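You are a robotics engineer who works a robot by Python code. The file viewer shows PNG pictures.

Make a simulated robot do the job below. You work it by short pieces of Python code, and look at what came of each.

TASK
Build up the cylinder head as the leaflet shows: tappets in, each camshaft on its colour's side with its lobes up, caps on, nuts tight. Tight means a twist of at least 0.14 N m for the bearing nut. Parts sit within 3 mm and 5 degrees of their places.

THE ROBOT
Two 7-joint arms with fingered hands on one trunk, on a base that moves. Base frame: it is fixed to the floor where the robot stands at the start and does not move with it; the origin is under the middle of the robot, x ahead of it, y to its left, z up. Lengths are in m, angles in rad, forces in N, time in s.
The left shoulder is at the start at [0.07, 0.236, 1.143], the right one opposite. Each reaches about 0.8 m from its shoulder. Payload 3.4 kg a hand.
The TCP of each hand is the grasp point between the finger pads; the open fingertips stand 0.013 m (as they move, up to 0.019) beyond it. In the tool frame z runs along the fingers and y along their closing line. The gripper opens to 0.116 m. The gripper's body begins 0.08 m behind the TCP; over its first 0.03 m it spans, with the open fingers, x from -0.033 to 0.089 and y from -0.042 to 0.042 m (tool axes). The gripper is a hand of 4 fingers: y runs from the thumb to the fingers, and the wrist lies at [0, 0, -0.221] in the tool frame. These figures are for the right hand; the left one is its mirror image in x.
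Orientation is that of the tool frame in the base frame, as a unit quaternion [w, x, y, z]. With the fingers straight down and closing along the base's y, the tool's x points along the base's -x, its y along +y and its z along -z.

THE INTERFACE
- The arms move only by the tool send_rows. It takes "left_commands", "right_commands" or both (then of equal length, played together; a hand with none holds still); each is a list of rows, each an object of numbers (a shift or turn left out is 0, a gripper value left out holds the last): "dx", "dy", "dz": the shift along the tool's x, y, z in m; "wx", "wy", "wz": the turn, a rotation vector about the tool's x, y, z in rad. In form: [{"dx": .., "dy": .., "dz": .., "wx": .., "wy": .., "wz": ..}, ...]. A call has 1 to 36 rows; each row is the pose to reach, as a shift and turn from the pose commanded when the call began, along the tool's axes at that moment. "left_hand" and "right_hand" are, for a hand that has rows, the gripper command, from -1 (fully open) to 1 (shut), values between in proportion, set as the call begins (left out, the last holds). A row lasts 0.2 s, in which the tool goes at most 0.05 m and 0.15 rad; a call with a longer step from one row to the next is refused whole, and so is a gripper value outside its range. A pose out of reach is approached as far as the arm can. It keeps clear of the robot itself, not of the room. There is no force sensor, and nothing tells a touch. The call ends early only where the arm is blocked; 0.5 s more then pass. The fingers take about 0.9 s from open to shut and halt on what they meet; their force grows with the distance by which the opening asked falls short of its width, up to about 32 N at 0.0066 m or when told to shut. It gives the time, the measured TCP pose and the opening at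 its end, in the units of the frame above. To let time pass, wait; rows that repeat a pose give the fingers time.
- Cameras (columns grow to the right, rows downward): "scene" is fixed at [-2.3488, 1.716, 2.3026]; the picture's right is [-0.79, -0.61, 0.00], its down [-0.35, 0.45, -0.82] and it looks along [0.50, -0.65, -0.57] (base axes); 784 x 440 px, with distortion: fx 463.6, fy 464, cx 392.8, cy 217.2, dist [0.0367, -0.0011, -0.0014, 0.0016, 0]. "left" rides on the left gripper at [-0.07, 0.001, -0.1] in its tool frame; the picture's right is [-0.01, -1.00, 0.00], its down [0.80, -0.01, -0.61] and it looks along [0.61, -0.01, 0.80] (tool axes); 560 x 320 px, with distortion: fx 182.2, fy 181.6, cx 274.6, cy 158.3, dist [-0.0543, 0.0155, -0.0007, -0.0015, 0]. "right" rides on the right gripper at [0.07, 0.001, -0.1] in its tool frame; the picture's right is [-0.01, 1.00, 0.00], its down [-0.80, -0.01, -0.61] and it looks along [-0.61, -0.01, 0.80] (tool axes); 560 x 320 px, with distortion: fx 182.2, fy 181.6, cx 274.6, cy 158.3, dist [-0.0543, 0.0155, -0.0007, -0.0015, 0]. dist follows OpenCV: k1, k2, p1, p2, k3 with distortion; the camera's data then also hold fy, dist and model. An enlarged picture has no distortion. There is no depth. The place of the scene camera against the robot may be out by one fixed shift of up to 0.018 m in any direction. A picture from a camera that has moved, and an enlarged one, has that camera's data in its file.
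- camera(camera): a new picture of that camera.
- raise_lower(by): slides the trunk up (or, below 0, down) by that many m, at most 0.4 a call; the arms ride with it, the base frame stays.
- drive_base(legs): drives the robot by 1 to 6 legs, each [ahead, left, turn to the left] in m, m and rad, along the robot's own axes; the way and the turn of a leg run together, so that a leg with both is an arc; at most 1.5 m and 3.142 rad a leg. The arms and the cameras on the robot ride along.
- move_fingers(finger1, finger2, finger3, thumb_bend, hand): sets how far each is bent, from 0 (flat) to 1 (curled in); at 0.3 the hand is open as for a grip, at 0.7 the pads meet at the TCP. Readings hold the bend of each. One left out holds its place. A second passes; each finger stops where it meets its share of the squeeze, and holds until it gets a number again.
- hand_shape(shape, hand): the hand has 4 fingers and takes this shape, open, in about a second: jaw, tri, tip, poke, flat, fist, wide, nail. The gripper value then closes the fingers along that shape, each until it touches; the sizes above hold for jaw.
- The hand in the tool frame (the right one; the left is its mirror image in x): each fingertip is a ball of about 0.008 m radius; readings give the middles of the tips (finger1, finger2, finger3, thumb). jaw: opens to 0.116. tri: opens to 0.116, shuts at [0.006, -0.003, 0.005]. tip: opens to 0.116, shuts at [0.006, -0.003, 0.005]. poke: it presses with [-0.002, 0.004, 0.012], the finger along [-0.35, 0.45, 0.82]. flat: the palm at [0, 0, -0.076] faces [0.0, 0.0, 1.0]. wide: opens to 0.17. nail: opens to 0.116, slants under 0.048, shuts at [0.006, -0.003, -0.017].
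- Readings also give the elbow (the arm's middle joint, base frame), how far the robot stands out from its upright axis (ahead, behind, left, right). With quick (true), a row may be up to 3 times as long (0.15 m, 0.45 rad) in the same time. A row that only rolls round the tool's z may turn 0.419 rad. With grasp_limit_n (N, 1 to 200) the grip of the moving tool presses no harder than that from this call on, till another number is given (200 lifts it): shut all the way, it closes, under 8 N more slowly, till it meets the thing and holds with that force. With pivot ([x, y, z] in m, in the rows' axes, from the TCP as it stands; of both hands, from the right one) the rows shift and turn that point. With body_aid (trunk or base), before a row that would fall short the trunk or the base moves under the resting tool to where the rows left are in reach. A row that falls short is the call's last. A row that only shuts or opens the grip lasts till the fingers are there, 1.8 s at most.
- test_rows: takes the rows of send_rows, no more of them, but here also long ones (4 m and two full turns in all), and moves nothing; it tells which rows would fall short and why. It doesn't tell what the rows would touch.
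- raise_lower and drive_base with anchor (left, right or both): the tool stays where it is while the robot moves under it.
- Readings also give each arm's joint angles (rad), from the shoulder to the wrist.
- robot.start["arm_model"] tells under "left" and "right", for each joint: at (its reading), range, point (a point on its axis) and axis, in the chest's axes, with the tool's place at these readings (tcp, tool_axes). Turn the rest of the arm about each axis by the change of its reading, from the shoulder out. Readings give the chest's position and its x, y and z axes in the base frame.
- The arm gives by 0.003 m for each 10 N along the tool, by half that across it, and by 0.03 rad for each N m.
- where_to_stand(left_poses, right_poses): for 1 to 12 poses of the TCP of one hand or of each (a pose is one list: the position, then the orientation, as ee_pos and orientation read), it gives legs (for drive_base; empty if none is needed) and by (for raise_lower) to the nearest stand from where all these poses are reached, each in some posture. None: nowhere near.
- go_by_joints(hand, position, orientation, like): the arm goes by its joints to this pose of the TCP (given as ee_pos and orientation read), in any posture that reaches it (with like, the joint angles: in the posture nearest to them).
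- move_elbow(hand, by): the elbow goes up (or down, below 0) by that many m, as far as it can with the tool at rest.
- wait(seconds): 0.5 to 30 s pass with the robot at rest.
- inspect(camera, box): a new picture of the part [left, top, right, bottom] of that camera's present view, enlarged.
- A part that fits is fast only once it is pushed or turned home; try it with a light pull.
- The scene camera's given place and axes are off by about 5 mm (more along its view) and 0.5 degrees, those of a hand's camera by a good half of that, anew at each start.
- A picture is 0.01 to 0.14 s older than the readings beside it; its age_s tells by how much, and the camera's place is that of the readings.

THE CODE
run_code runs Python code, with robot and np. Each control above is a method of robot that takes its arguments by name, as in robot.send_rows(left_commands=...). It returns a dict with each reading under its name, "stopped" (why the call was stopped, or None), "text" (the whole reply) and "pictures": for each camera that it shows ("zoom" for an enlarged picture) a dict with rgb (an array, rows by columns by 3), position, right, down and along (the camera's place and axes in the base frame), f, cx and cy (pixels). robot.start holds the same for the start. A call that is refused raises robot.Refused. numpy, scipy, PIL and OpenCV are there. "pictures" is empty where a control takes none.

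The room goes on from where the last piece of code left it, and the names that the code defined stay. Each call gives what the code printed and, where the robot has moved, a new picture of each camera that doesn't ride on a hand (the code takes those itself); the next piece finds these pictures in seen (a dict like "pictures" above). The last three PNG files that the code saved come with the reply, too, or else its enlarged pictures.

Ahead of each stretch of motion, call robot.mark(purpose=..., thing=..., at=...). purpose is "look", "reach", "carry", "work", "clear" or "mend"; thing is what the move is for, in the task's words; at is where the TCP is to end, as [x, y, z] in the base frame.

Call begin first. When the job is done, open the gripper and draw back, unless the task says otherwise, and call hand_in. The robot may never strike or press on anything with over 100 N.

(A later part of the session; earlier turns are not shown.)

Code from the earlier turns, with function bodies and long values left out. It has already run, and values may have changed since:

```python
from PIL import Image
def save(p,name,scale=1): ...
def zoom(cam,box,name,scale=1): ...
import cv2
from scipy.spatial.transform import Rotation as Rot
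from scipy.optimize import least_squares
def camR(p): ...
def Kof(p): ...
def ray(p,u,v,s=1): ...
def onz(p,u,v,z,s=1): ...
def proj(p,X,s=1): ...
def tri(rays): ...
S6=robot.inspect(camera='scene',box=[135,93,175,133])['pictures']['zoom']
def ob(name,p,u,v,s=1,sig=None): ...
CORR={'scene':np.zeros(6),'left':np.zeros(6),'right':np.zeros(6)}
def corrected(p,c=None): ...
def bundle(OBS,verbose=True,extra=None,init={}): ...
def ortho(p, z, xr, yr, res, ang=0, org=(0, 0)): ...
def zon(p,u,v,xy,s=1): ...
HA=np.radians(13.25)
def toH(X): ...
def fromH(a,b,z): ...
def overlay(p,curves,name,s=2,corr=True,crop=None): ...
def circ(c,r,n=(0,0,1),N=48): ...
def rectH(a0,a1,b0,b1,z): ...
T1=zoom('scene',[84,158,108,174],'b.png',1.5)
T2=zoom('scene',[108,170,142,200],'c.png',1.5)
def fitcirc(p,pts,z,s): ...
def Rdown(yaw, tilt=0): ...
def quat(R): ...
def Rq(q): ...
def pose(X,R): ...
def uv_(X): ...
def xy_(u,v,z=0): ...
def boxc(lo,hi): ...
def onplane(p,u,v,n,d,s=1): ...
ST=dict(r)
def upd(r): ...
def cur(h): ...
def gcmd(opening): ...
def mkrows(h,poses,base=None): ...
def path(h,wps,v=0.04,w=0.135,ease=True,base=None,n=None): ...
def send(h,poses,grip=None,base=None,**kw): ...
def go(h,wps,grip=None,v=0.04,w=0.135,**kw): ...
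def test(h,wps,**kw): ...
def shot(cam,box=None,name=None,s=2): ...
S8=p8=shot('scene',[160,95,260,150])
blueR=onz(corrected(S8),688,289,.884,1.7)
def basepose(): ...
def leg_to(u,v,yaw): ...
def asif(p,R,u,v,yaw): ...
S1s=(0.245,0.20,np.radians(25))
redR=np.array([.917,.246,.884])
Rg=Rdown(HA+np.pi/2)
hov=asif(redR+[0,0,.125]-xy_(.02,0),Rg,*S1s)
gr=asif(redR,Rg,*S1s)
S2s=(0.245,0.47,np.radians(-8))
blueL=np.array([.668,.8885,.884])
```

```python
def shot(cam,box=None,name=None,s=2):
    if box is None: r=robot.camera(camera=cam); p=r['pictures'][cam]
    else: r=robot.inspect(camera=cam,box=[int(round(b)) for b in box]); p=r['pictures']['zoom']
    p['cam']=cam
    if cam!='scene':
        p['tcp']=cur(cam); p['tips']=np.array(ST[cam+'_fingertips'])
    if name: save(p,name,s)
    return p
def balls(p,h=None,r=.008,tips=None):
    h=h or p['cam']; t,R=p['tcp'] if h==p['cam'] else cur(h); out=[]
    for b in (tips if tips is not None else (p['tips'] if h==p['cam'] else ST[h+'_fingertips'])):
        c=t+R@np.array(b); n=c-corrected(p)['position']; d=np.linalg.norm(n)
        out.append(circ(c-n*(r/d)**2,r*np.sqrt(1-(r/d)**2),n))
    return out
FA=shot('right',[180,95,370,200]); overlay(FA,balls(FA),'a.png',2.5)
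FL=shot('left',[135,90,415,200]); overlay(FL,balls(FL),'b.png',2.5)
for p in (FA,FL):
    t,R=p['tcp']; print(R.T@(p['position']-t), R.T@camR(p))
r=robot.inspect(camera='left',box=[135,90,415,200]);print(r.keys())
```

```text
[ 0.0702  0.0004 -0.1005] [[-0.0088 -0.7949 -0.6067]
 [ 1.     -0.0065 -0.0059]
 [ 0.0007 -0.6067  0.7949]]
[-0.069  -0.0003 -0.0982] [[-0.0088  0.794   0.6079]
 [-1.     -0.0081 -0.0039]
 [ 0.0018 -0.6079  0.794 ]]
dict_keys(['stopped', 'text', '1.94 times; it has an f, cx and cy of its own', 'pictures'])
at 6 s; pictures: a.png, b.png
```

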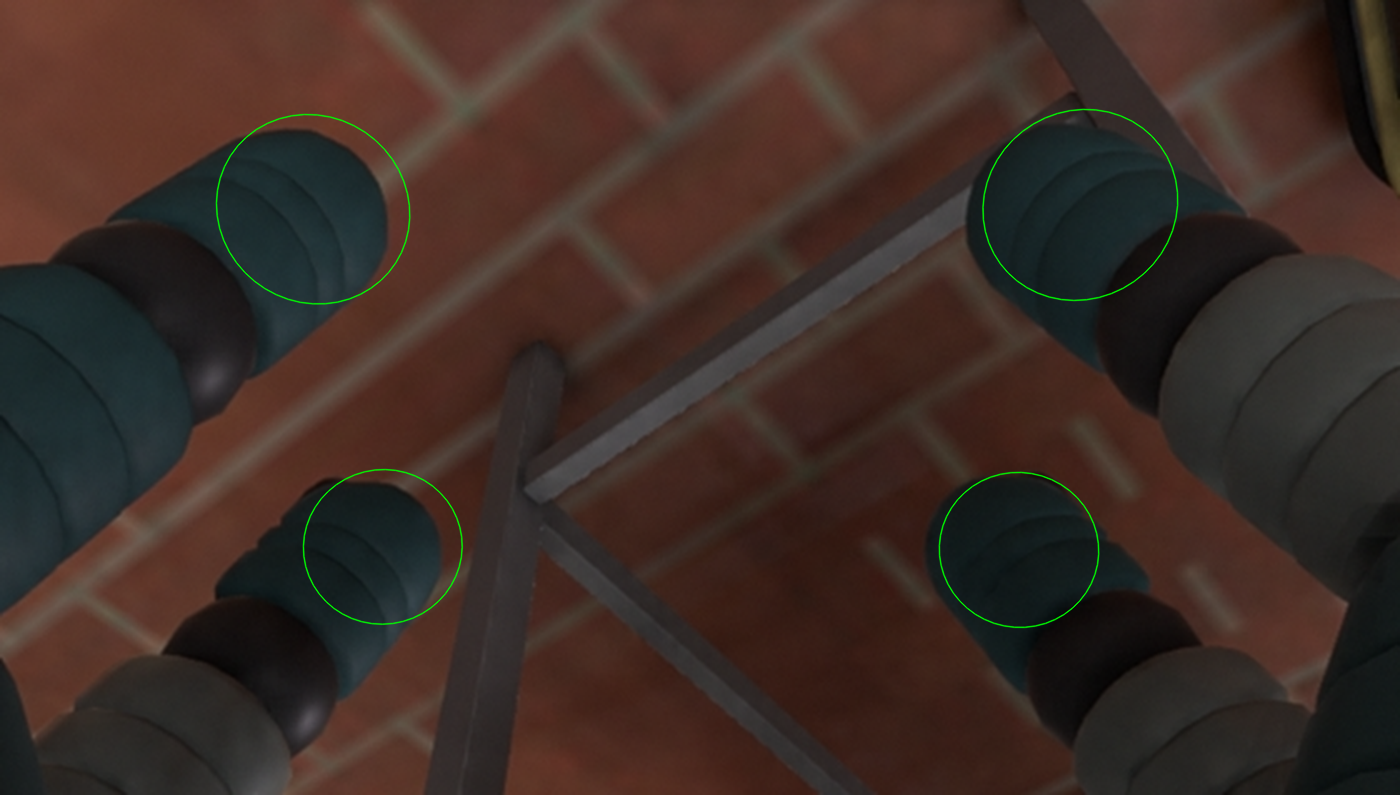

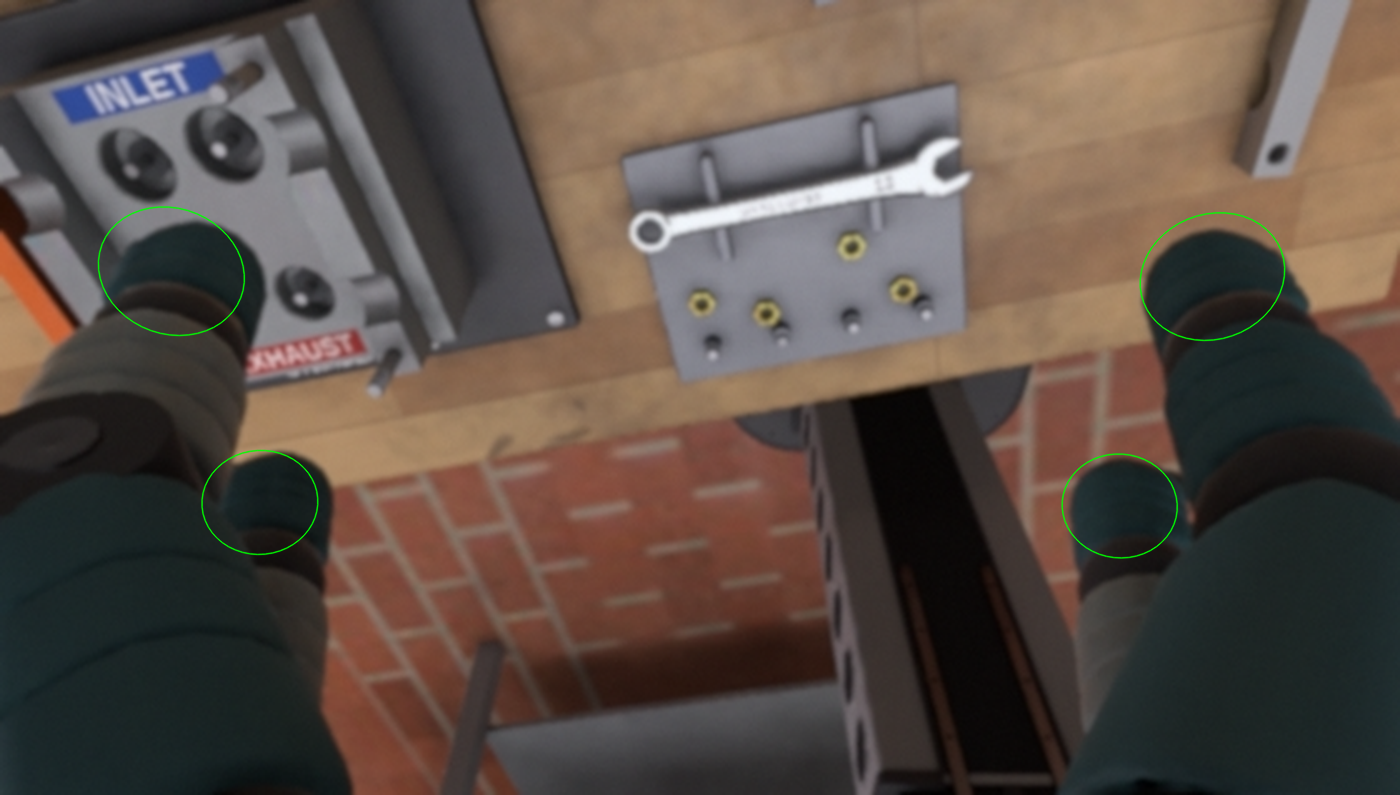

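```python
from scipy.ndimage import map_coordinates, gaussian_filter
MOUNT={'right':(np.array([.07,.001,-.1]),None),'left':(np.array([-.07,.001,-.1]),None)}
PAIRS={'left':[],'right':[]}
def logpair(p):
    t,R=p['tcp']; PAIRS[p['cam']].append((R.T@(p['position']-t),R.T@camR(p)))
logpair(FA);logpair(FL)
def tipedges(p,tip,angs,r=.008,search=.003):
    """silhouette points of a fingertip, as rays in the camera's own axes"""
    t,R=p['tcp']; c=t+R@tip; uv0=proj(p,c)[0]; d=np.linalg.norm(c-p['position']); rp=p['f']*r/((c-p['position'])@p['along'])
    im=p['rgb'].astype(float); g=gaussian_filter(np.log((im[...,0]+8)/(im[...,1]*.5+im[...,2]*.5+8)),1.0)
    out=[]
    for a in np.radians(angs):
        e=np.array([np.sin(a),-np.cos(a)]); rr=np.arange(rp*.55,rp*1.5,.25); pts=uv0+rr[:,None]*e
        v=map_coordinates(g,[pts[:,1],pts[:,0]],order=1,mode='nearest'); dv=np.gradient(gaussian_filter(v,2)); k=np.argmax(dv); out.append(pts[k])
    return np.array(out)
TIPOBS={'right':[],'left':[]}
def gettips(h,yo,z,angs_near,angs_far,show='a.png'):
    tiles=[];res=[]
    p0=shot(h); t,R=p0['tcp']
    for b in p0['tips']:
        tip=np.array([np.sign(b[0])*.019,np.sign(b[1])*yo,z]); uv=proj(p0,t+R@tip)[0]
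        p=shot(h,[uv[0]-46,uv[1]-26,uv[0]+46,uv[1]+26]); sgn=1 if uv[0]<275 else -1
        near=(b[0]>0)==(h=='right')
        e=tipedges(p,tip,sgn*np.array(angs_near if near else angs_far)); 
        res.append((tip,np.array([[(u-p['cx'])/p['f'],(v-p['cy'])/p['f'],1] for u,v in e])))
        im=np.clip(p['rgb'].astype(float)*2,0,255).astype('u1').copy()
        for u,v in e: cv2.circle(im,(int(round(u)),int(round(v))),1,(0,255,0),-1)
        tiles.append(im[:316])
    Image.fromarray(np.vstack([np.hstack(tiles[:2]),np.hstack(tiles[2:])])).save(show); return res
o=gettips('right',.0328,.0043,np.arange(-10,111,10),np.arange(10,111,10))
```

```text
at 6 s; pictures: a.png
```

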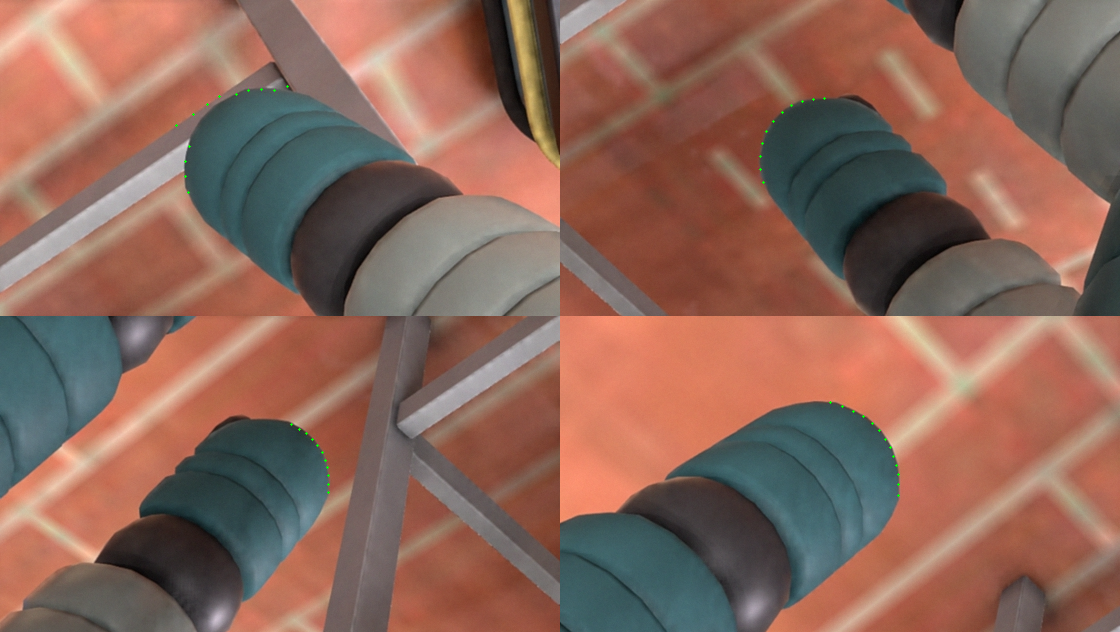

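```python
TIPOBS['right']+=o
HE={}
def fitHE(h):
    t0=MOUNT[h][0]; R0=Rot.from_matrix([a[1] for a in PAIRS[h]]).mean().as_matrix()
    def f(x):
        R=R0@Rot.from_rotvec(x[3:6]).as_matrix(); t=t0+x[:3]; out=[]
        for tip,rs in TIPOBS[h]:
            d=rs@R.T; d/=np.linalg.norm(d,axis=1)[:,None]
            out+=list((np.linalg.norm(np.cross(d,tip-t),axis=1)-.008-x[6])/.0002)
        return np.r_[out,x[:3]/.003,x[3:6]/.005,x[6]/.0004]
    s=least_squares(f,np.zeros(7),loss='cauchy',x_scale=.001)
    HE[h]=(t0+s.x[:3],R0@Rot.from_rotvec(s.x[3:6]).as_matrix())
    print(h,s.x,np.round(np.sqrt(np.diag(np.linalg.inv(s.jac.T@s.jac))),4),np.round(s.fun[:-7]*.2,1)); print('as CORR',R0.T@s.x[:3],s.x[3:6])
fitHE('right')
robot.mark(purpose='reach',thing='red tappet at the far edge',at=[.917,.246,.884])
upd(robot.drive_base(legs=[leg_to(*S1s)])); print(ST['text']); print(uv_([*basepose()[:2],0]),np.degrees(basepose()[2]-HA))
RB=shot('right',None,'a.png');logpair(RB)
```

```text
right [ 0.0001  0.0008  0.0005 -0.0002  0.0027  0.002  -0.0003] [0.0004 0.0005 0.0007 0.0043 0.0039 0.002  0.0001] [ 0.5 -0.2 -0.1 -0.  -0.1  0.5  0.6  1.   1.9 -0.2 -0.1  0.   0.1  0.   0.   0.1  0.1 -0.   0.   0.  -0.1 -0.1 -0.  -0.  -0.  -0.1 -0.1  0.  -0.   0.1 -0.
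 -0.  -0.  -0.   0.1  0.1  0.  -0.   0.  -0.   0.  -0.  -0.  -0.  -0.  -0.  -0.   0.1]
as CORR [ 0.0008 -0.0004  0.0003] [-0.0002  0.0027  0.002 ]
time_s: 9.0
left_ee_pos: [0.4335, 0.7678, 1.2132]
left_orientation: [-0.001, -0.328, 0.945, 0.0]
left_opening: 0.116
left_shape: jaw
left_bend: [0.3, 0.3, 0.3, 0.3]
left_fingertips: [[-0.0191, 0.0663, 0.0049], [0.0192, 0.0664, 0.0049], [0.0189, -0.0658, 0.005], [-0.0191, -0.0664, 0.0054]]
left_joint angles: [1.918, 0.747, -1.417, 1.34, -1.398, 2.002, -0.92]
left_elbow: [0.1595, 0.7348, 1.3053]
right_ee_pos: [0.8977, 0.2398, 1.0134]
right_orientation: [0.0, 0.783, -0.623, -0.002]
right_opening: 0.0491
right_shape: tri
right_bend: [0.53, 0.53, 0.53, 0.53]
right_fingertips: [[0.0195, 0.0325, 0.0041], [-0.0191, 0.0327, 0.0041], [-0.0185, -0.033, 0.0044], [0.0194, -0.0332, 0.0045]]
right_joint angles: [1.466, 0.993, -1.36, 1.114, -1.676, 1.655, 0.552]
right_elbow: [0.6562, 0.047, 1.2102]
trunk travel left (down, up): [-0.732, 0.208]
robot x, y, heading: [0.1869, 0.2485, 0.667]
stands out: [0.62, 0.263, 0.468, 0.536]
chest position: [0.1926, 0.2515, 1.2245]
chest axes: [[0.7858, 0.6185, -0.0026], [-0.6185, 0.7858, 0.0009], [0.0026, 0.0009, 1.0]]
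[0.2389 0.199  0.    ] 24.96628493522591
at 9 s; pictures: scene, a.png
```

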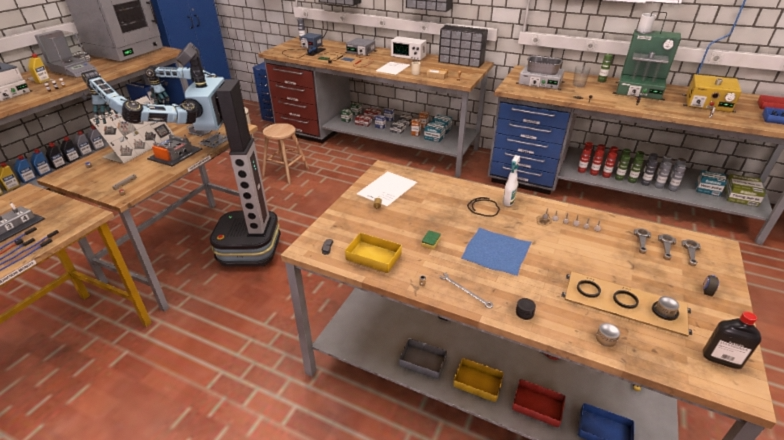

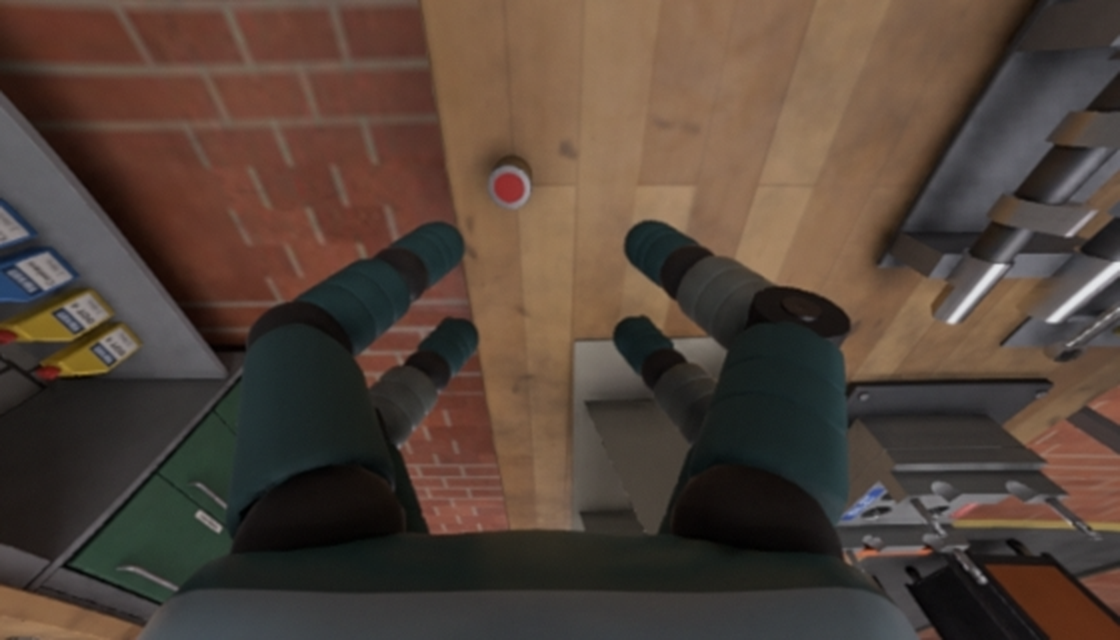

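```python
def discfit(p,color,z,near=None,show=None):
    im=p['rgb'].astype(float); R_,G_,B_=im[...,0],im[...,1],im[...,2]
    sc=(R_-np.maximum(G_,B_))/(im.sum(2)+20) if color=='red' else (B_-R_)/(im.sum(2)+20)
    sc=gaussian_filter(sc,.8); q=corrected(p)
    uv=proj(q,near)[0]; m=sc>(0.25 if color=='red' else .15)
    n,lab,stt,cen=cv2.connectedComponentsWithStats(m.astype('u1')); 
    k=1+np.argmin([np.linalg.norm(cen[i]-uv)+(1e4 if stt[i,4]<30 else 0) for i in range(1,n)])
    lvl=np.median(sc[lab==k])*.5; c0=cen[k]; pts=[]; rmax=max(stt[k,2],stt[k,3])*.5*1.25+2
    for a in np.linspace(0,2*np.pi,60,endpoint=False):
        rr=np.arange(0,rmax,.1); e=np.array([np.cos(a),np.sin(a)]); pp=c0+rr[:,None]*e
        v=map_coordinates(sc,[pp[:,1],pp[:,0]],order=1); j=np.argmax(v<lvl)
        if j>0: pts.append(pp[j])
    X=np.array([onz(q,u,v,z)[:2] for u,v in pts])
    s=least_squares(lambda x:(np.linalg.norm(X-x[:2],axis=1)-x[2])/.0002,[*X.mean(0),.01],loss='cauchy',x_scale=.001)
    c=np.array([*s.x[:2],z]); return c,s.x[2],np.std(s.fun)*.2,proj(q,c)[0]
def boxat(cam,X,w=92,p0=None):
    p0=p0 or shot(cam); uv=proj(corrected(p0),X)[0]; W,H=(784,440) if cam=='scene' else (560,320); h=w*H/W
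    x=np.clip(uv[0]-w/2,0,W-w);y=np.clip(uv[1]-h/2,0,H-h); return [x,y,x+w,y+h]
def look(cam,X,w=92,name=None,s=2): return shot(cam,boxat(cam,X,w),name,s)
for a in PAIRS['right']: print(a[0],Rot.from_matrix(PAIRS['right'][0][1].T@a[1]).as_rotvec())
CORR['right']=np.array([.0008,-.0004,.0003,-.0002,.0027,.002])
TR=look('right',redR)
c,r_,e,uv=discfit(TR,'red',.884,redR);print(c,r_,e,uv)
overlay(TR,[circ(c,r_),circ(c,.013),circ(c-[0,0,.025],.013)],'a.png')
print(tri([ray(corrected(TR),*uv),ray(corrected(S6),744,431,1.5)]))
print(discfit(T2,'red',.884,[.208,.917,.884]),discfit(T1,'blue',.884,blueL))
save(TR,'b.png',2)
```

```text
[ 0.0702  0.0004 -0.1005] [0. 0. 0.]
[ 0.0686  0.001  -0.0987] [ 0.0004 -0.0009  0.0002]
[0.9191 0.249  0.884 ] 0.009566245932005018 0.014227098584161123 [266.369  173.4257]
(array([0.9181, 0.2474, 0.8835]), [0.002011883303741041, 0.0020118833037411437])
(array([0.2069, 0.9173, 0.884 ]), np.float64(0.009543021103986976), np.float64(0.09469001238291473), array([336.2054, 302.2589])) (array([0.6676, 0.8888, 0.884 ]), np.float64(0.011195623130832494), np.float64(0.10660703804314625), array([262.9075, 176.467 ]))
at 9 s; pictures: a.png, b.png
```

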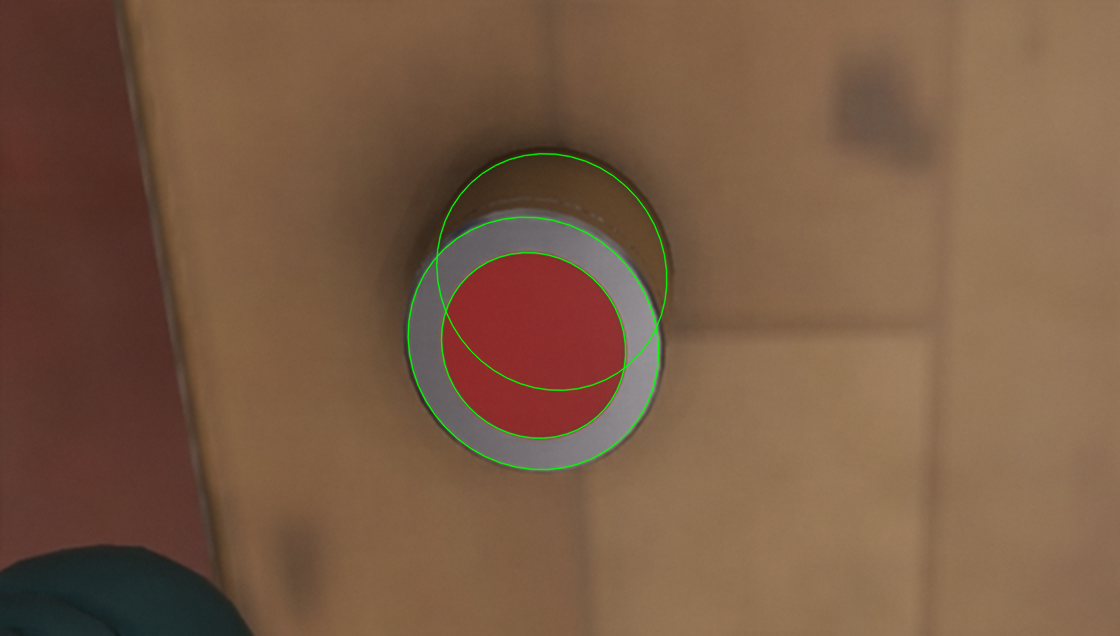

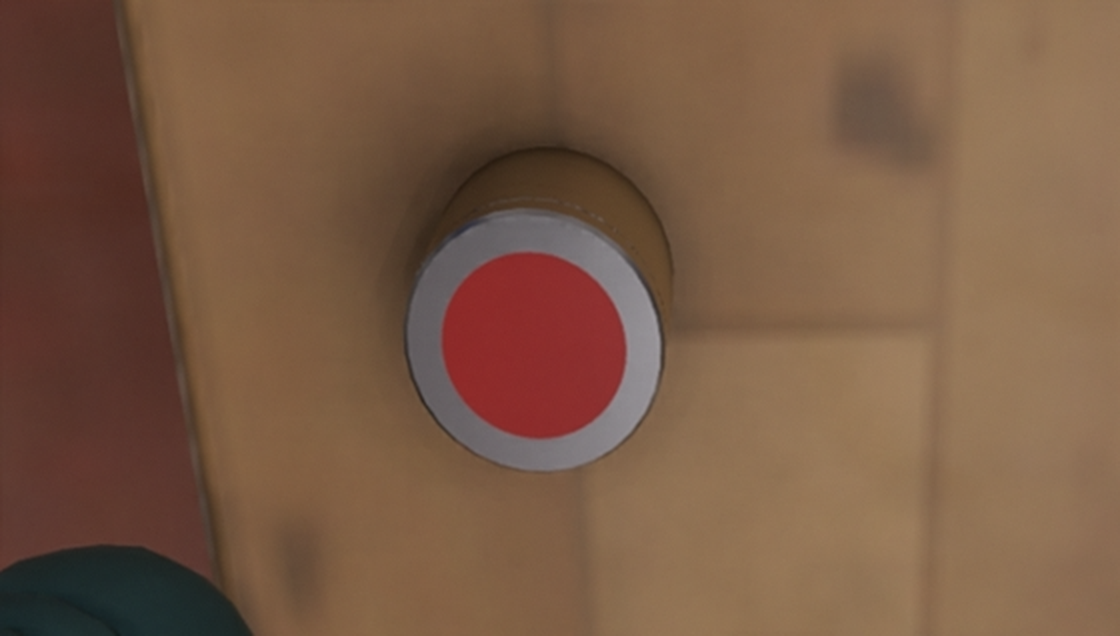

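```python
def tcp_cam(p):
    """TCP pose as the camera's corrected place gives it"""
    q=corrected(p); t,R=HE[p['cam']]; Rt=camR(q)@R.T; return q['position']-Rt@t,Rt
redR=c.copy()
print('tcp by cam',tcp_cam(TR)[0],'read',cur('right')[0])
base=tcp_cam(TR)
ps=path('right',[(redR+[0,0,.035],Rg)],base=base,v=.035); send('right',ps,base=base)
TR2=look('right',redR);logpair(TR2)
print('tcp by cam',tcp_cam(TR2)[0],'read',cur('right')[0],'aim',ps[-1][0])
c2,r2,e,uv2=discfit(TR2,'red',.884,redR);print(c2,r2,e,uv2)
print(tri([ray(corrected(TR),*uv),ray(corrected(TR2),*uv2)]))
overlay(TR2,[circ(c2,r2),circ(c2,.0135),circ(c2-[0,0,.025],.0135)]+balls(TR2),'a.png')
for a in PAIRS['right']: print(a[0],Rot.from_matrix(PAIRS['right'][0][1].T@a[1]).as_rotvec())
```

```text
tcp by cam [0.8975 0.2412 1.0121] read [0.8977 0.2398 1.0134]
tcp by cam [0.9209 0.2485 0.9191] read [0.9183 0.2479 0.9195] aim [0.9191 0.249  0.919 ]
Traceback (most recent call last):
  File "code25", line 11, in <module>
    c2,r2,e,uv2=discfit(TR2,'red',.884,redR);print(c2,r2,e,uv2)
                ~~~~~~~^^^^^^^^^^^^^^^^^^^^^
  File "code24", line 8, in discfit
    k=1+np.argmin([np.linalg.norm(cen[i]-uv)+(1e4 if stt[i,4]<30 else 0) for i in range(1,n)])
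        ~~~~~~~~~^^^^^^^^^^^^^^^^^^^^^^^^^^^^^^^^^^^^^^^^^^^^^^^^^^^^^^^^^^^^^^^^^^^^^^^^^^^^^
ValueError: attempt to get argmin of an empty sequence
at 10 s; pictures: scene, 082_zoom.png
```

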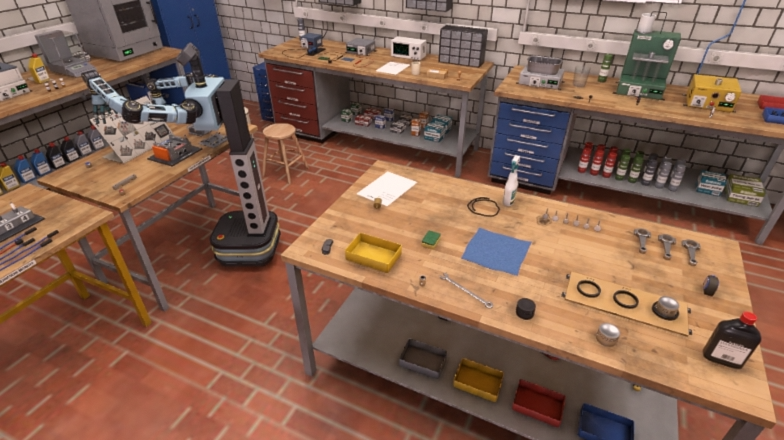

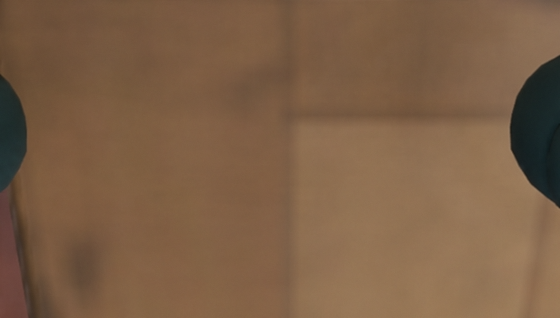

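```python
p=shot('right',None,'a.png')
p=shot('scene',[130,60,260,150],'b.png',1.7)
p=shot('left',None,'c.png')
print(ST['text'])
```

```text
time_s: 10.3
left_ee_pos: [0.4336, 0.7695, 1.2132]
left_orientation: [-0.001, -0.328, 0.945, 0.0]
left_opening: 0.116
left_shape: jaw
left_bend: [0.3, 0.3, 0.3, 0.3]
left_fingertips: [[-0.0191, 0.0663, 0.0049], [0.0192, 0.0664, 0.0049], [0.0189, -0.0658, 0.005], [-0.0191, -0.0664, 0.0054]]
left_joint angles: [1.918, 0.749, -1.417, 1.34, -1.398, 2.002, -0.92]
left_elbow: [0.1595, 0.7348, 1.3053]
right_ee_pos: [0.9183, 0.2479, 0.9195]
right_orientation: [0.003, 0.785, -0.619, 0.001]
right_opening: 0.0493
right_shape: tri
right_bend: [0.53, 0.53, 0.53, 0.53]
right_fingertips: [[0.0195, 0.0325, 0.0041], [-0.0191, 0.0327, 0.0041], [-0.0185, -0.033, 0.0044], [0.0194, -0.0332, 0.0045]]
right_joint angles: [1.321, 0.843, -1.389, 0.846, -1.693, 1.457, 0.426]
right_elbow: [0.6609, 0.0803, 1.1815]
right joints allow a turn about the tool's z of: [2.618, -3.316]
trunk travel left (down, up): [-0.732, 0.208]
robot x, y, heading: [0.1869, 0.2485, 0.667]
stands out: [0.643, 0.263, 0.469, 0.543]
chest position: [0.1932, 0.2514, 1.2246]
chest axes: [[0.7858, 0.6185, -0.0033], [-0.6185, 0.7858, 0.0005], [0.0028, 0.0017, 1.0]]
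at 11 s; pictures: a.png, b.png, c.png
```

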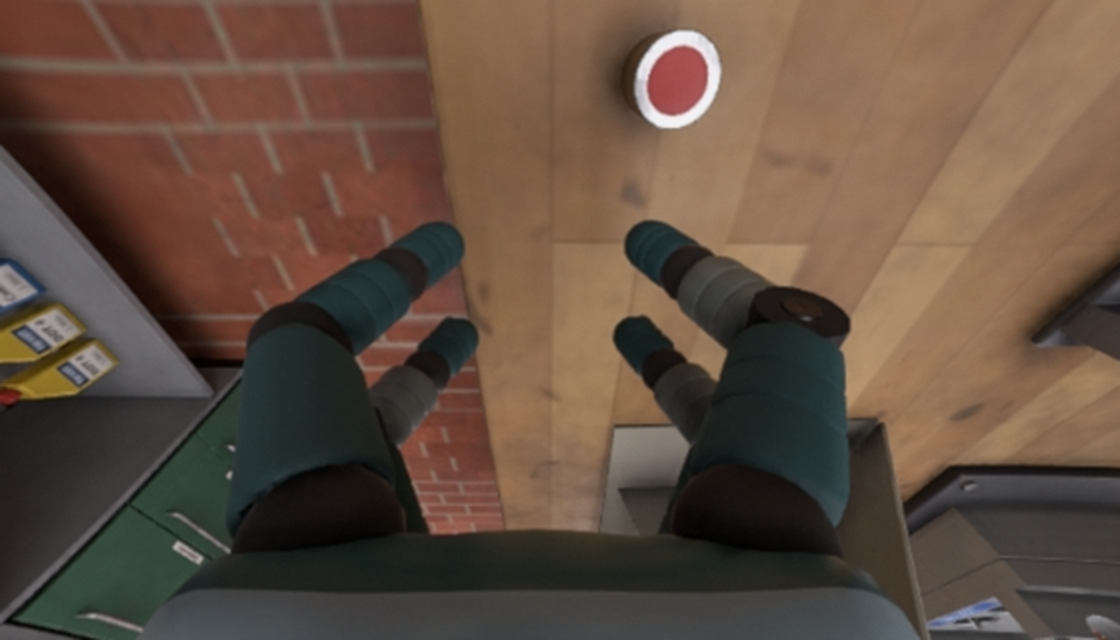

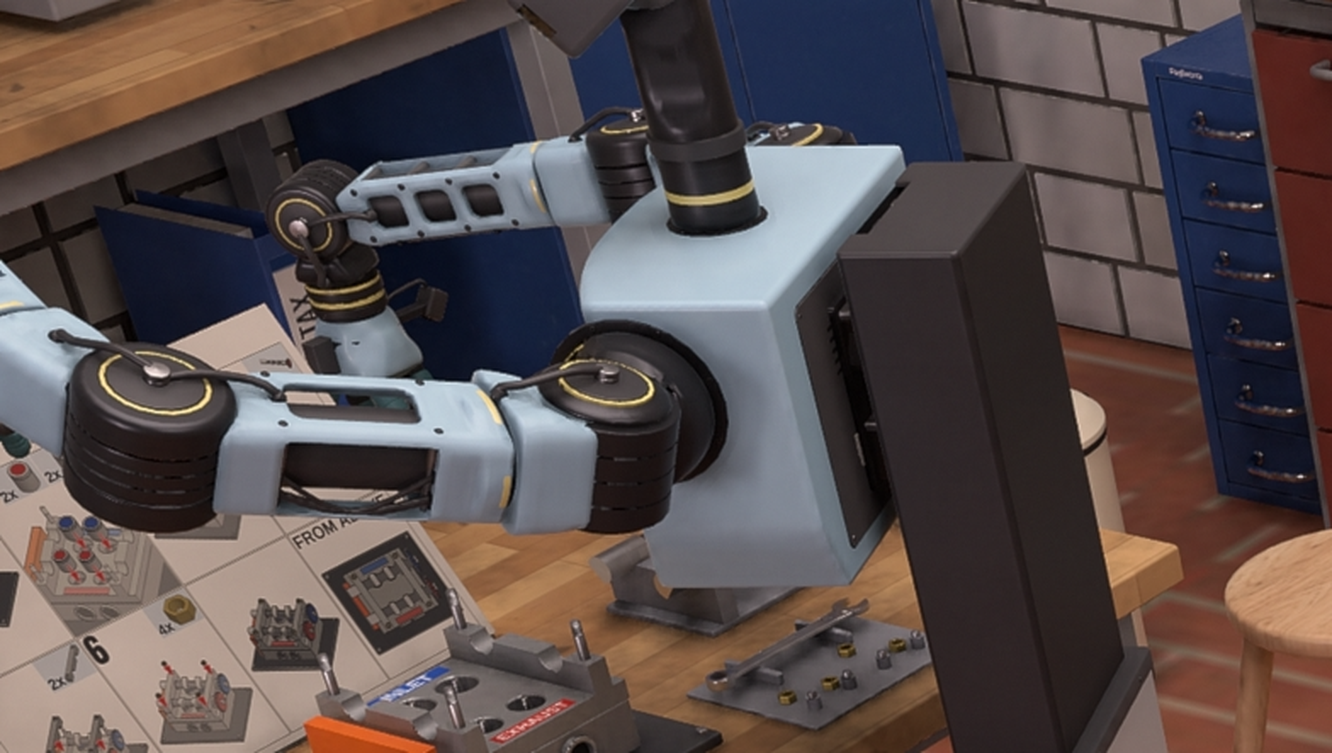

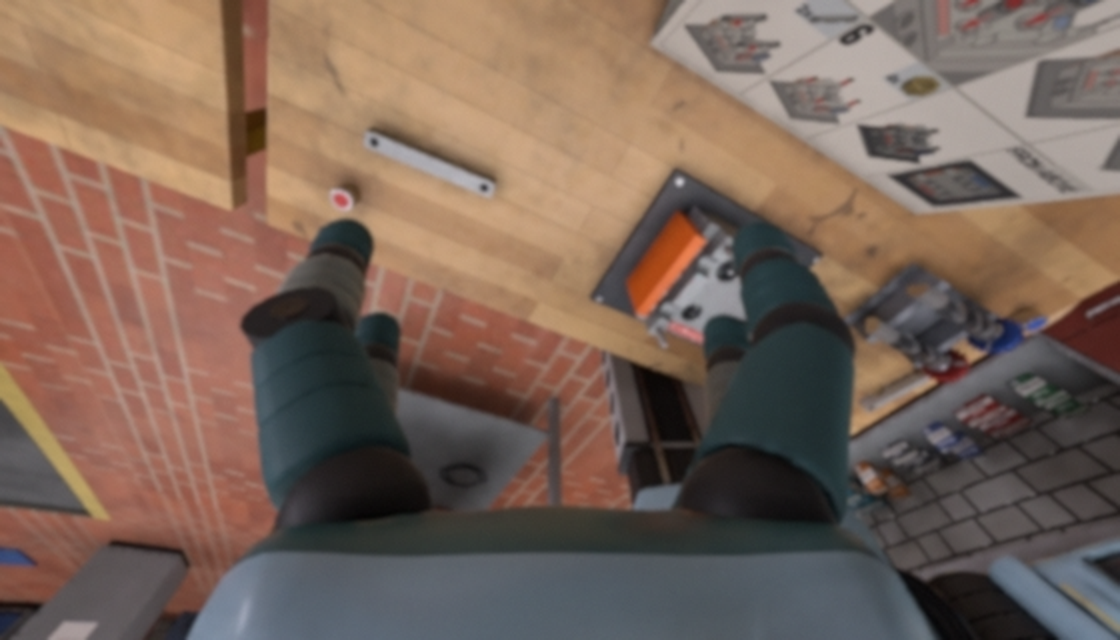

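```python
p=shot('right'); g=onz(corrected(p),678,80,.884,2); print(g,uv_(g))
for i in range(2):
    TR2=look('right',g)
    c2,r2,e,uv2=discfit(TR2,'red',.884,g);print(c2,r2,e,uv2,uv_(c2))
    import time; time.sleep(.5)
overlay(TR2,[circ(c2,r2),circ(c2,.0135),circ(c2-[0,0,.025],.0135)],'a.png')
for a in PAIRS['right']: print(a[0],Rot.from_matrix(PAIRS['right'][0][1].T@a[1]).as_rotvec())
print(tcp_cam(TR2)[0])
```

```text
[0.8937 0.1788 0.884 ] [ 0.9108 -0.0308  0.884 ]
[0.8934 0.1794 0.884 ] 0.00968546119681301 0.014871334749607598 [273.5809 171.0284] [ 0.9108 -0.0301  0.884 ]
[0.8934 0.1794 0.884 ] 0.00968555679598329 0.01357806385687306 [273.5763 171.0361] [ 0.9108 -0.0301  0.884 ]
[ 0.0702  0.0004 -0.1005] [0. 0. 0.]
[ 0.0686  0.001  -0.0987] [ 0.0004 -0.0009  0.0002]
[ 0.0702 -0.0013 -0.0994] [-0.0019 -0.0021 -0.0014]
[0.921  0.2486 0.919 ]
at 11 s; pictures: a.png
```

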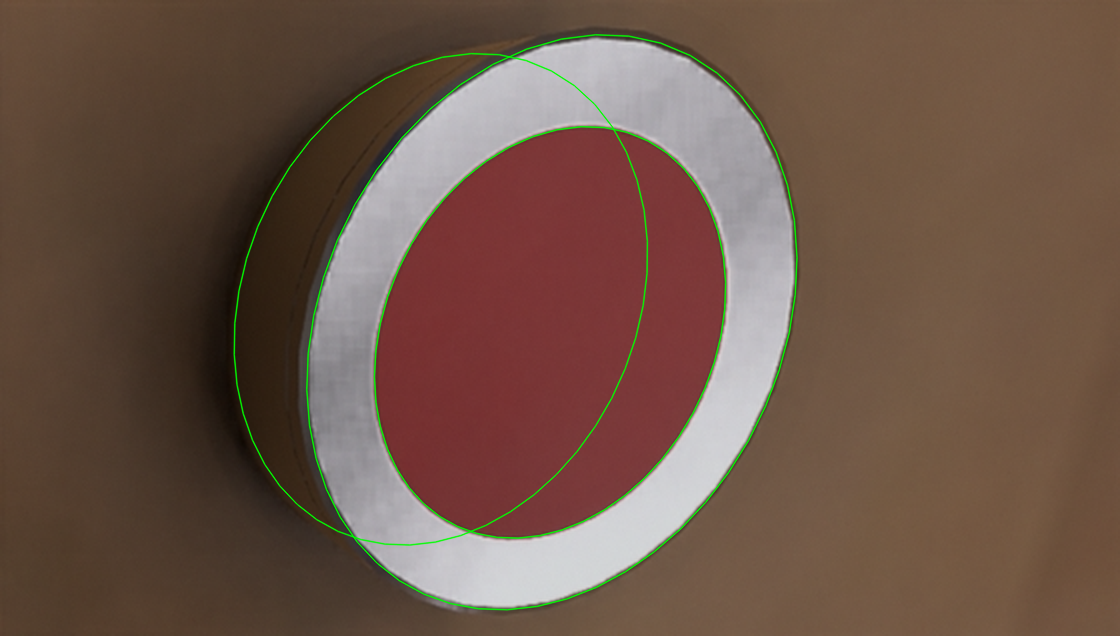

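```python
RD={'red':.0095,'blue':.01125}; RT={'red':.0135,'blue':.01525}; TH=.026
def disc3d(p,color,near):
    z=near[2]; o=corrected(p)['position']
    for i in range(2):
        c,r,e,uv=discfit(p,color,z,near); z=o[2]-(o[2]-z)*RD[color]/r
    c,r,e,uv=discfit(p,color,z,near); return c,e
redR,e=disc3d(TR2,'red',c2);print(redR,e)
robot.mark(purpose='reach',thing='red tappet',at=list(redR))
base=tcp_cam(TR2)
ps=path('right',[(redR+xy_(.008,.012,.03),Rg),(redR+[0,0,.015],Rg),(redR,Rg)],base=base,v=.03); send('right',ps,base=base)
TR3=look('right',redR);logpair(TR3)
print('tcp by cam',tcp_cam(TR3)[0],'read',cur('right')[0],'aim',ps[-1][0])
overlay(TR3,[circ(redR,.0095),circ(redR,.0135),circ(redR-[0,0,.026],.0135)]+balls(TR3),'a.png')
c3,e=disc3d(TR3,'red',redR);t,R=tcp_cam(TR3);print(c3,e,'in tool',R.T@(c3-t))
```

```text
[0.8942 0.1794 0.8866] 0.013317932197658592
tcp by cam [0.8922 0.18   0.8859] read [0.8926 0.179  0.8855] aim [0.8942 0.1794 0.8866]
[0.8938 0.1796 0.8872] 0.021350487176665007 in tool [ 0.0007 -0.0014 -0.0013]
at 12 s; pictures: scene, a.png
```

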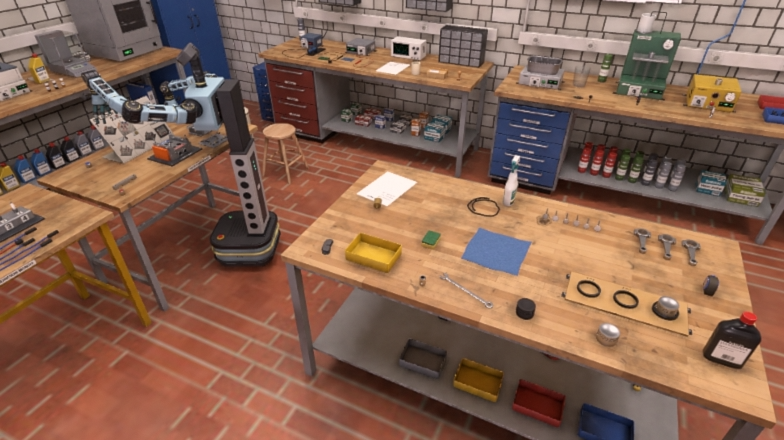

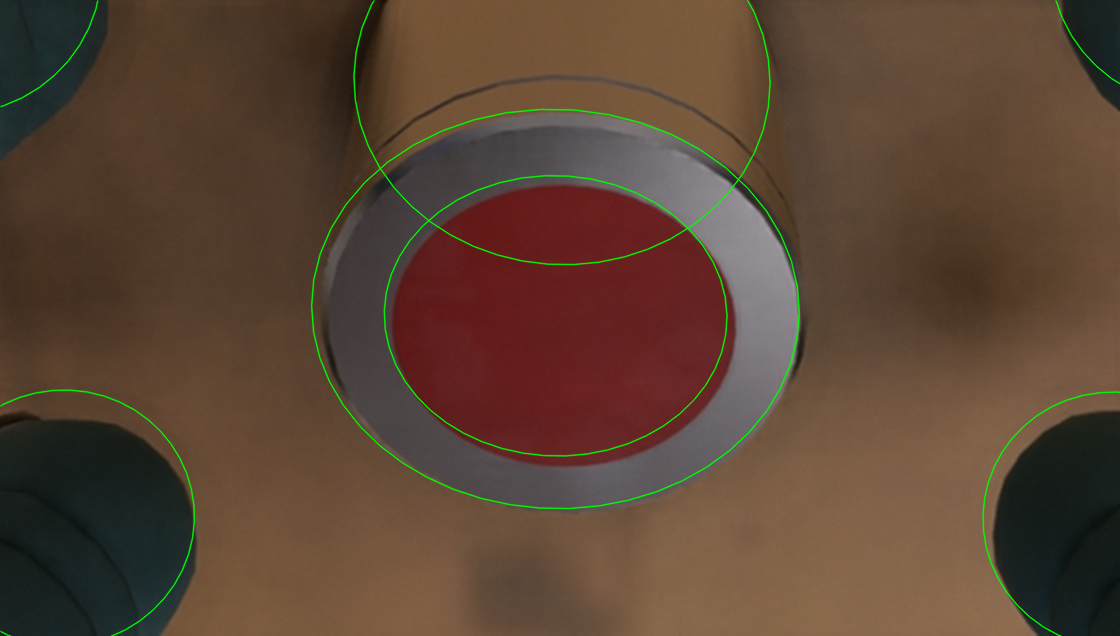

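```python
def rel(h,rows,grip=None,**kw):
    a={h+'_commands':[dict(zip(('dx','dy','dz','wx','wy','wz'),map(float,r))) for r in rows]}
    if grip is not None: a[h+'_hand']=grip
    a.update(kw); return upd(robot.send_rows(**a))
rel('right',[(0.0005,-.0012,-.001)]*4,grip=1,grasp_limit_n=12)
print(ST['text'])
TR4=look('right',redR,130);logpair(TR4);save(TR4,'a.png',2)
```

```text
time_s: 13.6
left_ee_pos: [0.4339, 0.7693, 1.2131]
left_orientation: [-0.001, -0.328, 0.945, 0.0]
left_opening: 0.116
left_shape: jaw
left_bend: [0.3, 0.3, 0.3, 0.3]
left_fingertips: [[-0.0191, 0.0663, 0.0049], [0.0192, 0.0664, 0.0049], [0.0189, -0.0658, 0.005], [-0.0191, -0.0664, 0.0054]]
left_joint angles: [1.916, 0.747, -1.417, 1.339, -1.398, 2.002, -0.922]
left_elbow: [0.1595, 0.7348, 1.3053]
right_ee_pos: [0.8932, 0.1791, 0.8876]
right_orientation: [-0.001, 0.782, -0.623, -0.002]
right_opening: 0.0119
right_shape: tri
right_bend: [0.64, 0.64, 0.64, 0.68]
right_fingertips: [[0.0191, 0.0159, 0.0051], [-0.0195, 0.0169, 0.005], [-0.0188, -0.0166, 0.0053], [0.0185, -0.0123, 0.0056]]
right_joint angles: [1.192, 1.108, -1.384, 1.136, -1.655, 1.358, 0.461]
right_elbow: [0.6428, 0.0106, 1.1761]
right joints allow a turn about the tool's z of: [2.443, -3.316]
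trunk travel left (down, up): [-0.732, 0.208]
robot x, y, heading: [0.1869, 0.2485, 0.667]
stands out: [0.61, 0.263, 0.468, 0.582]
chest position: [0.1931, 0.251, 1.2246]
chest axes: [[0.7858, 0.6185, -0.003], [-0.6185, 0.7858, 0.0007], [0.0027, 0.0013, 1.0]]
at 14 s; pictures: scene, a.png
```

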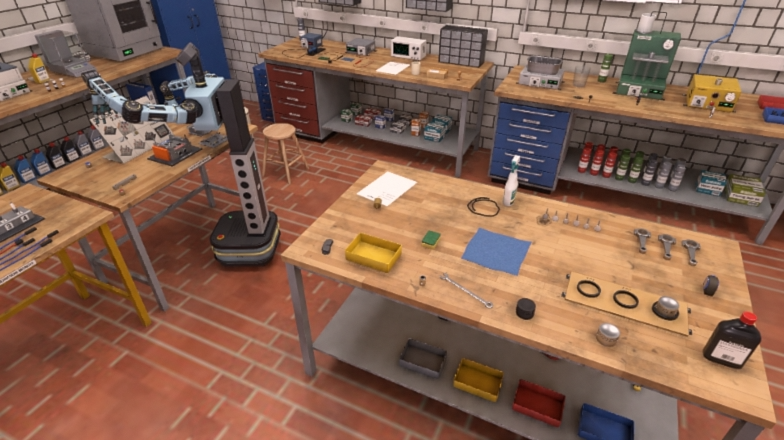

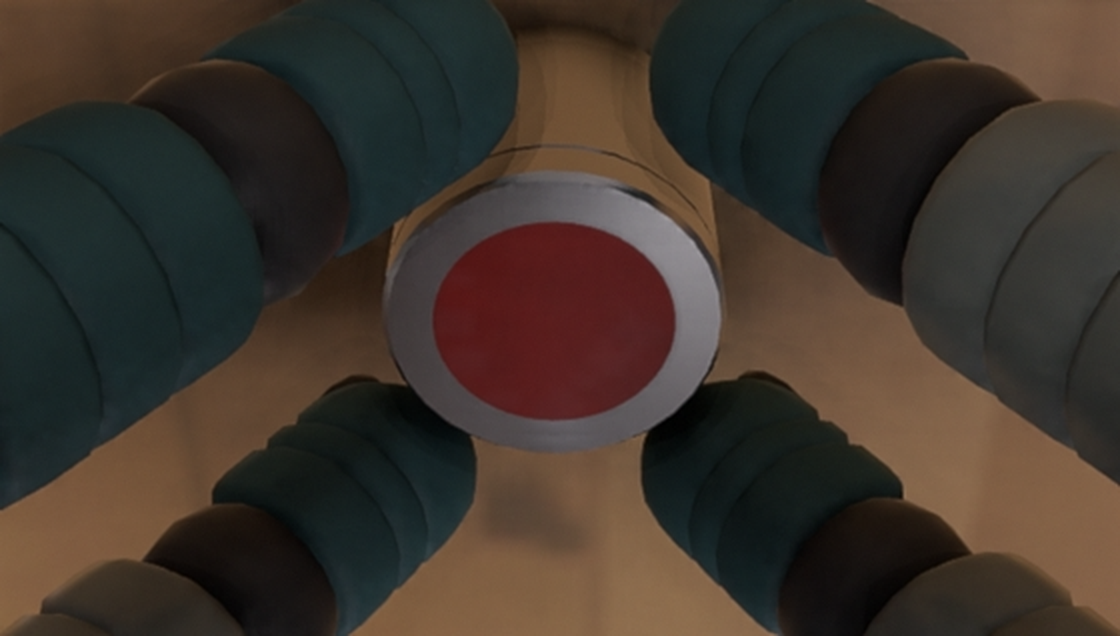

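```python
r=robot.camera(camera='right'); print(r['text'][:1500])
TR5=look('right',redR,130)
c3,e=disc3d(TR5,'red',redR);t,R=tcp_cam(TR5);print(c3,e,'in tool',R.T@(c3-t))
TR5['tcp']=(t,R)
overlay(TR5,[circ(c3,.0095),circ(c3,.0135),circ(c3-[0,0,.026],.0135)]+balls(TR5),'a.png')
```

```text
taken
[0.8936 0.1802 0.8868] 0.020617909202628078 in tool [-0.0006  0.0005 -0.0001]
at 14 s; pictures: a.png
```

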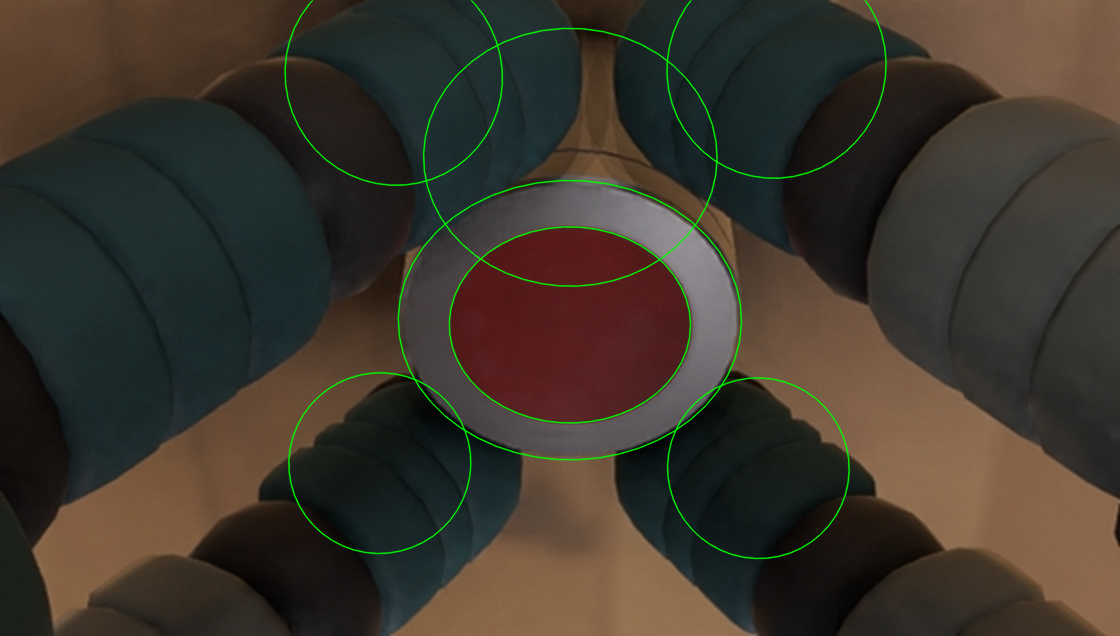

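```python
def go2(wl,wr,gl=None,gr=None,v=.04,w=.135,bl=None,br=None,**kw):
    n=max(len(path('left',wl,v,w,base=bl)),len(path('right',wr,v,w,base=br)))
    pl=path('left',wl,v,w,n=n,base=bl);pr=path('right',wr,v,w,n=n,base=br)
    a=dict(left_commands=mkrows('left',pl,bl),right_commands=mkrows('right',pr,br))
    if gl is not None:a['left_hand']=gl
    if gr is not None:a['right_hand']=gr
    a.update(kw);r=upd(robot.send_rows(**a))
    for h,ps in(('left',pl),('right',pr)):
        p,R=cur(h);print(h,'at',p,'err mm',np.round((p-ps[-1][0])*1000,1),'deg',np.round(np.degrees(Rot.from_matrix(R@ps[-1][1].T).as_rotvec()),2),'open',ST[h+'_opening'],'q',ST[h+'_joint angles'],'t',ST['time_s'])
    return r
S3s=(0.12,0.25,0.)
blueL=np.array([.6645,.8897,.886])
hl=asif(blueL+[0,0,.11]-xy_(.015,0),Rg,*S2s)
hr=asif(xy_(.49,.17,1.05),Rg,*S3s)
print(uv_(hl[0]),uv_(hr[0]))
wr=[(redR+[0,0,.04],Rg),(xy_(.83,.02,1.02),Rg),hr]
test('right',wr);test('left',[hl])
```

```text
[0.6019 0.725  0.996 ] [0.6081 0.2827 1.05  ]
every row is in reach
right fingertips at the last pose, as now bent (base frame): [[0.529, 0.391, 1.044], [0.504, 0.42, 1.044], [0.523, 0.435, 1.044], [0.542, 0.402, 1.044]]
every row is in reach
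left fingertips at the last pose, as now bent (base frame): [[0.36, 0.809, 0.991], [0.387, 0.783, 0.991], [0.479, 0.878, 0.991], [0.451, 0.904, 0.991]]
at 14 s; pictures: scene
```

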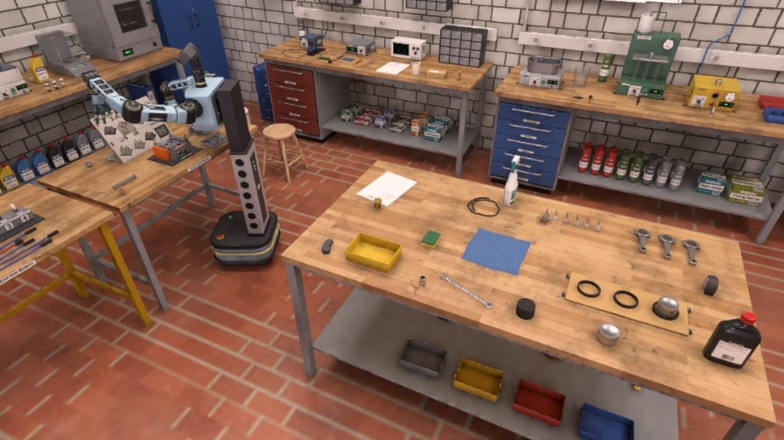

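```python
def intool(h,color,name=None):
    t,R=cur(h); p=look(h,t,120); t,R=tcp_cam(p)
    # disc fitted in the tool's own frame
    q=dict(p); qq=corrected(p); F=np.diag([-1,1,-1.])
    q['position']=F@R.T@(qq['position']-t); M=F@R.T@camR(qq); q['right'],q['down'],q['along']=M.T; q['cam']='none'
    c,e=disc3d(q,color,np.zeros(3))
    if name: overlay(q,[circ(c,RD[color]),circ(c,RT[color]),circ(c-[0,0,TH],RT[color])],name)
    return F@c,e
CORR['none']=np.zeros(6)
robot.mark(purpose='carry',thing='red tappet',at=list(fromH(-.036,-.0205,.94)))
go('right',[(cur('right')[0]+[0,0,.04],None)],v=.02)
print(ST['right_fingertips']); c,e=intool('right','red'); print(c,e)
if np.linalg.norm(c)<.003:
    go2([hl],[(xy_(.80,-.01,1.02),Rg),hr],gl=gcmd(.05))
    print(intool('right','red','a.png'),ST['right_fingertips'],ST['left_fingertips'])
    RC=shot('right',None,'b.png');LC=shot('left',None,'c.png');logpair(RC);logpair(LC)
```

```text
right at [0.8929 0.1777 0.9273] err mm [-0.3 -1.4 -0.3] deg [ 0.  0. -0.] open 0.0002 q [1.257, 1.15, -1.356, 1.197, -1.66, 1.452, 0.478] t 15.3
[[0.0188, 0.0057, 0.0041], [-0.0195, 0.0041, 0.0033], [-0.0192, -0.0049, 0.0036], [0.0197, -0.0029, 0.0035]]
[ 0.0007  0.0004 -0.0011] 0.0388670142439226
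left at [0.4207 0.8436 0.9954] err mm [ 1.  -0.  -0.6] deg [ 0.04 -0.51  0.1 ] open 0.0497 q [1.66, 0.909, -1.721, 1.379, -1.503, 1.494, 0.6] t 19.4
right at [0.5255 0.414  1.0501] err mm [-1.6 -0.5  0.1] deg [-0.05 -0.36  0.09] open 0.0002 q [1.497, 0.625, -1.34, 2.117, -1.531, 1.765, 1.487] t 19.4
(array([-0.0039, -0.0028,  0.0055]), np.float64(0.5680796219446637)) [[0.0188, 0.0057, 0.0041], [-0.0181, 0.0035, 0.0031], [-0.0186, -0.0037, 0.0025], [0.0196, -0.0022, 0.0039]] [[-0.019, 0.0329, 0.0055], [0.0192, 0.0327, 0.0052], [0.0189, -0.0331, 0.0053], [-0.0192, -0.0329, 0.0049]]
at 19 s; pictures: scene, a.png, b.png, c.png
```

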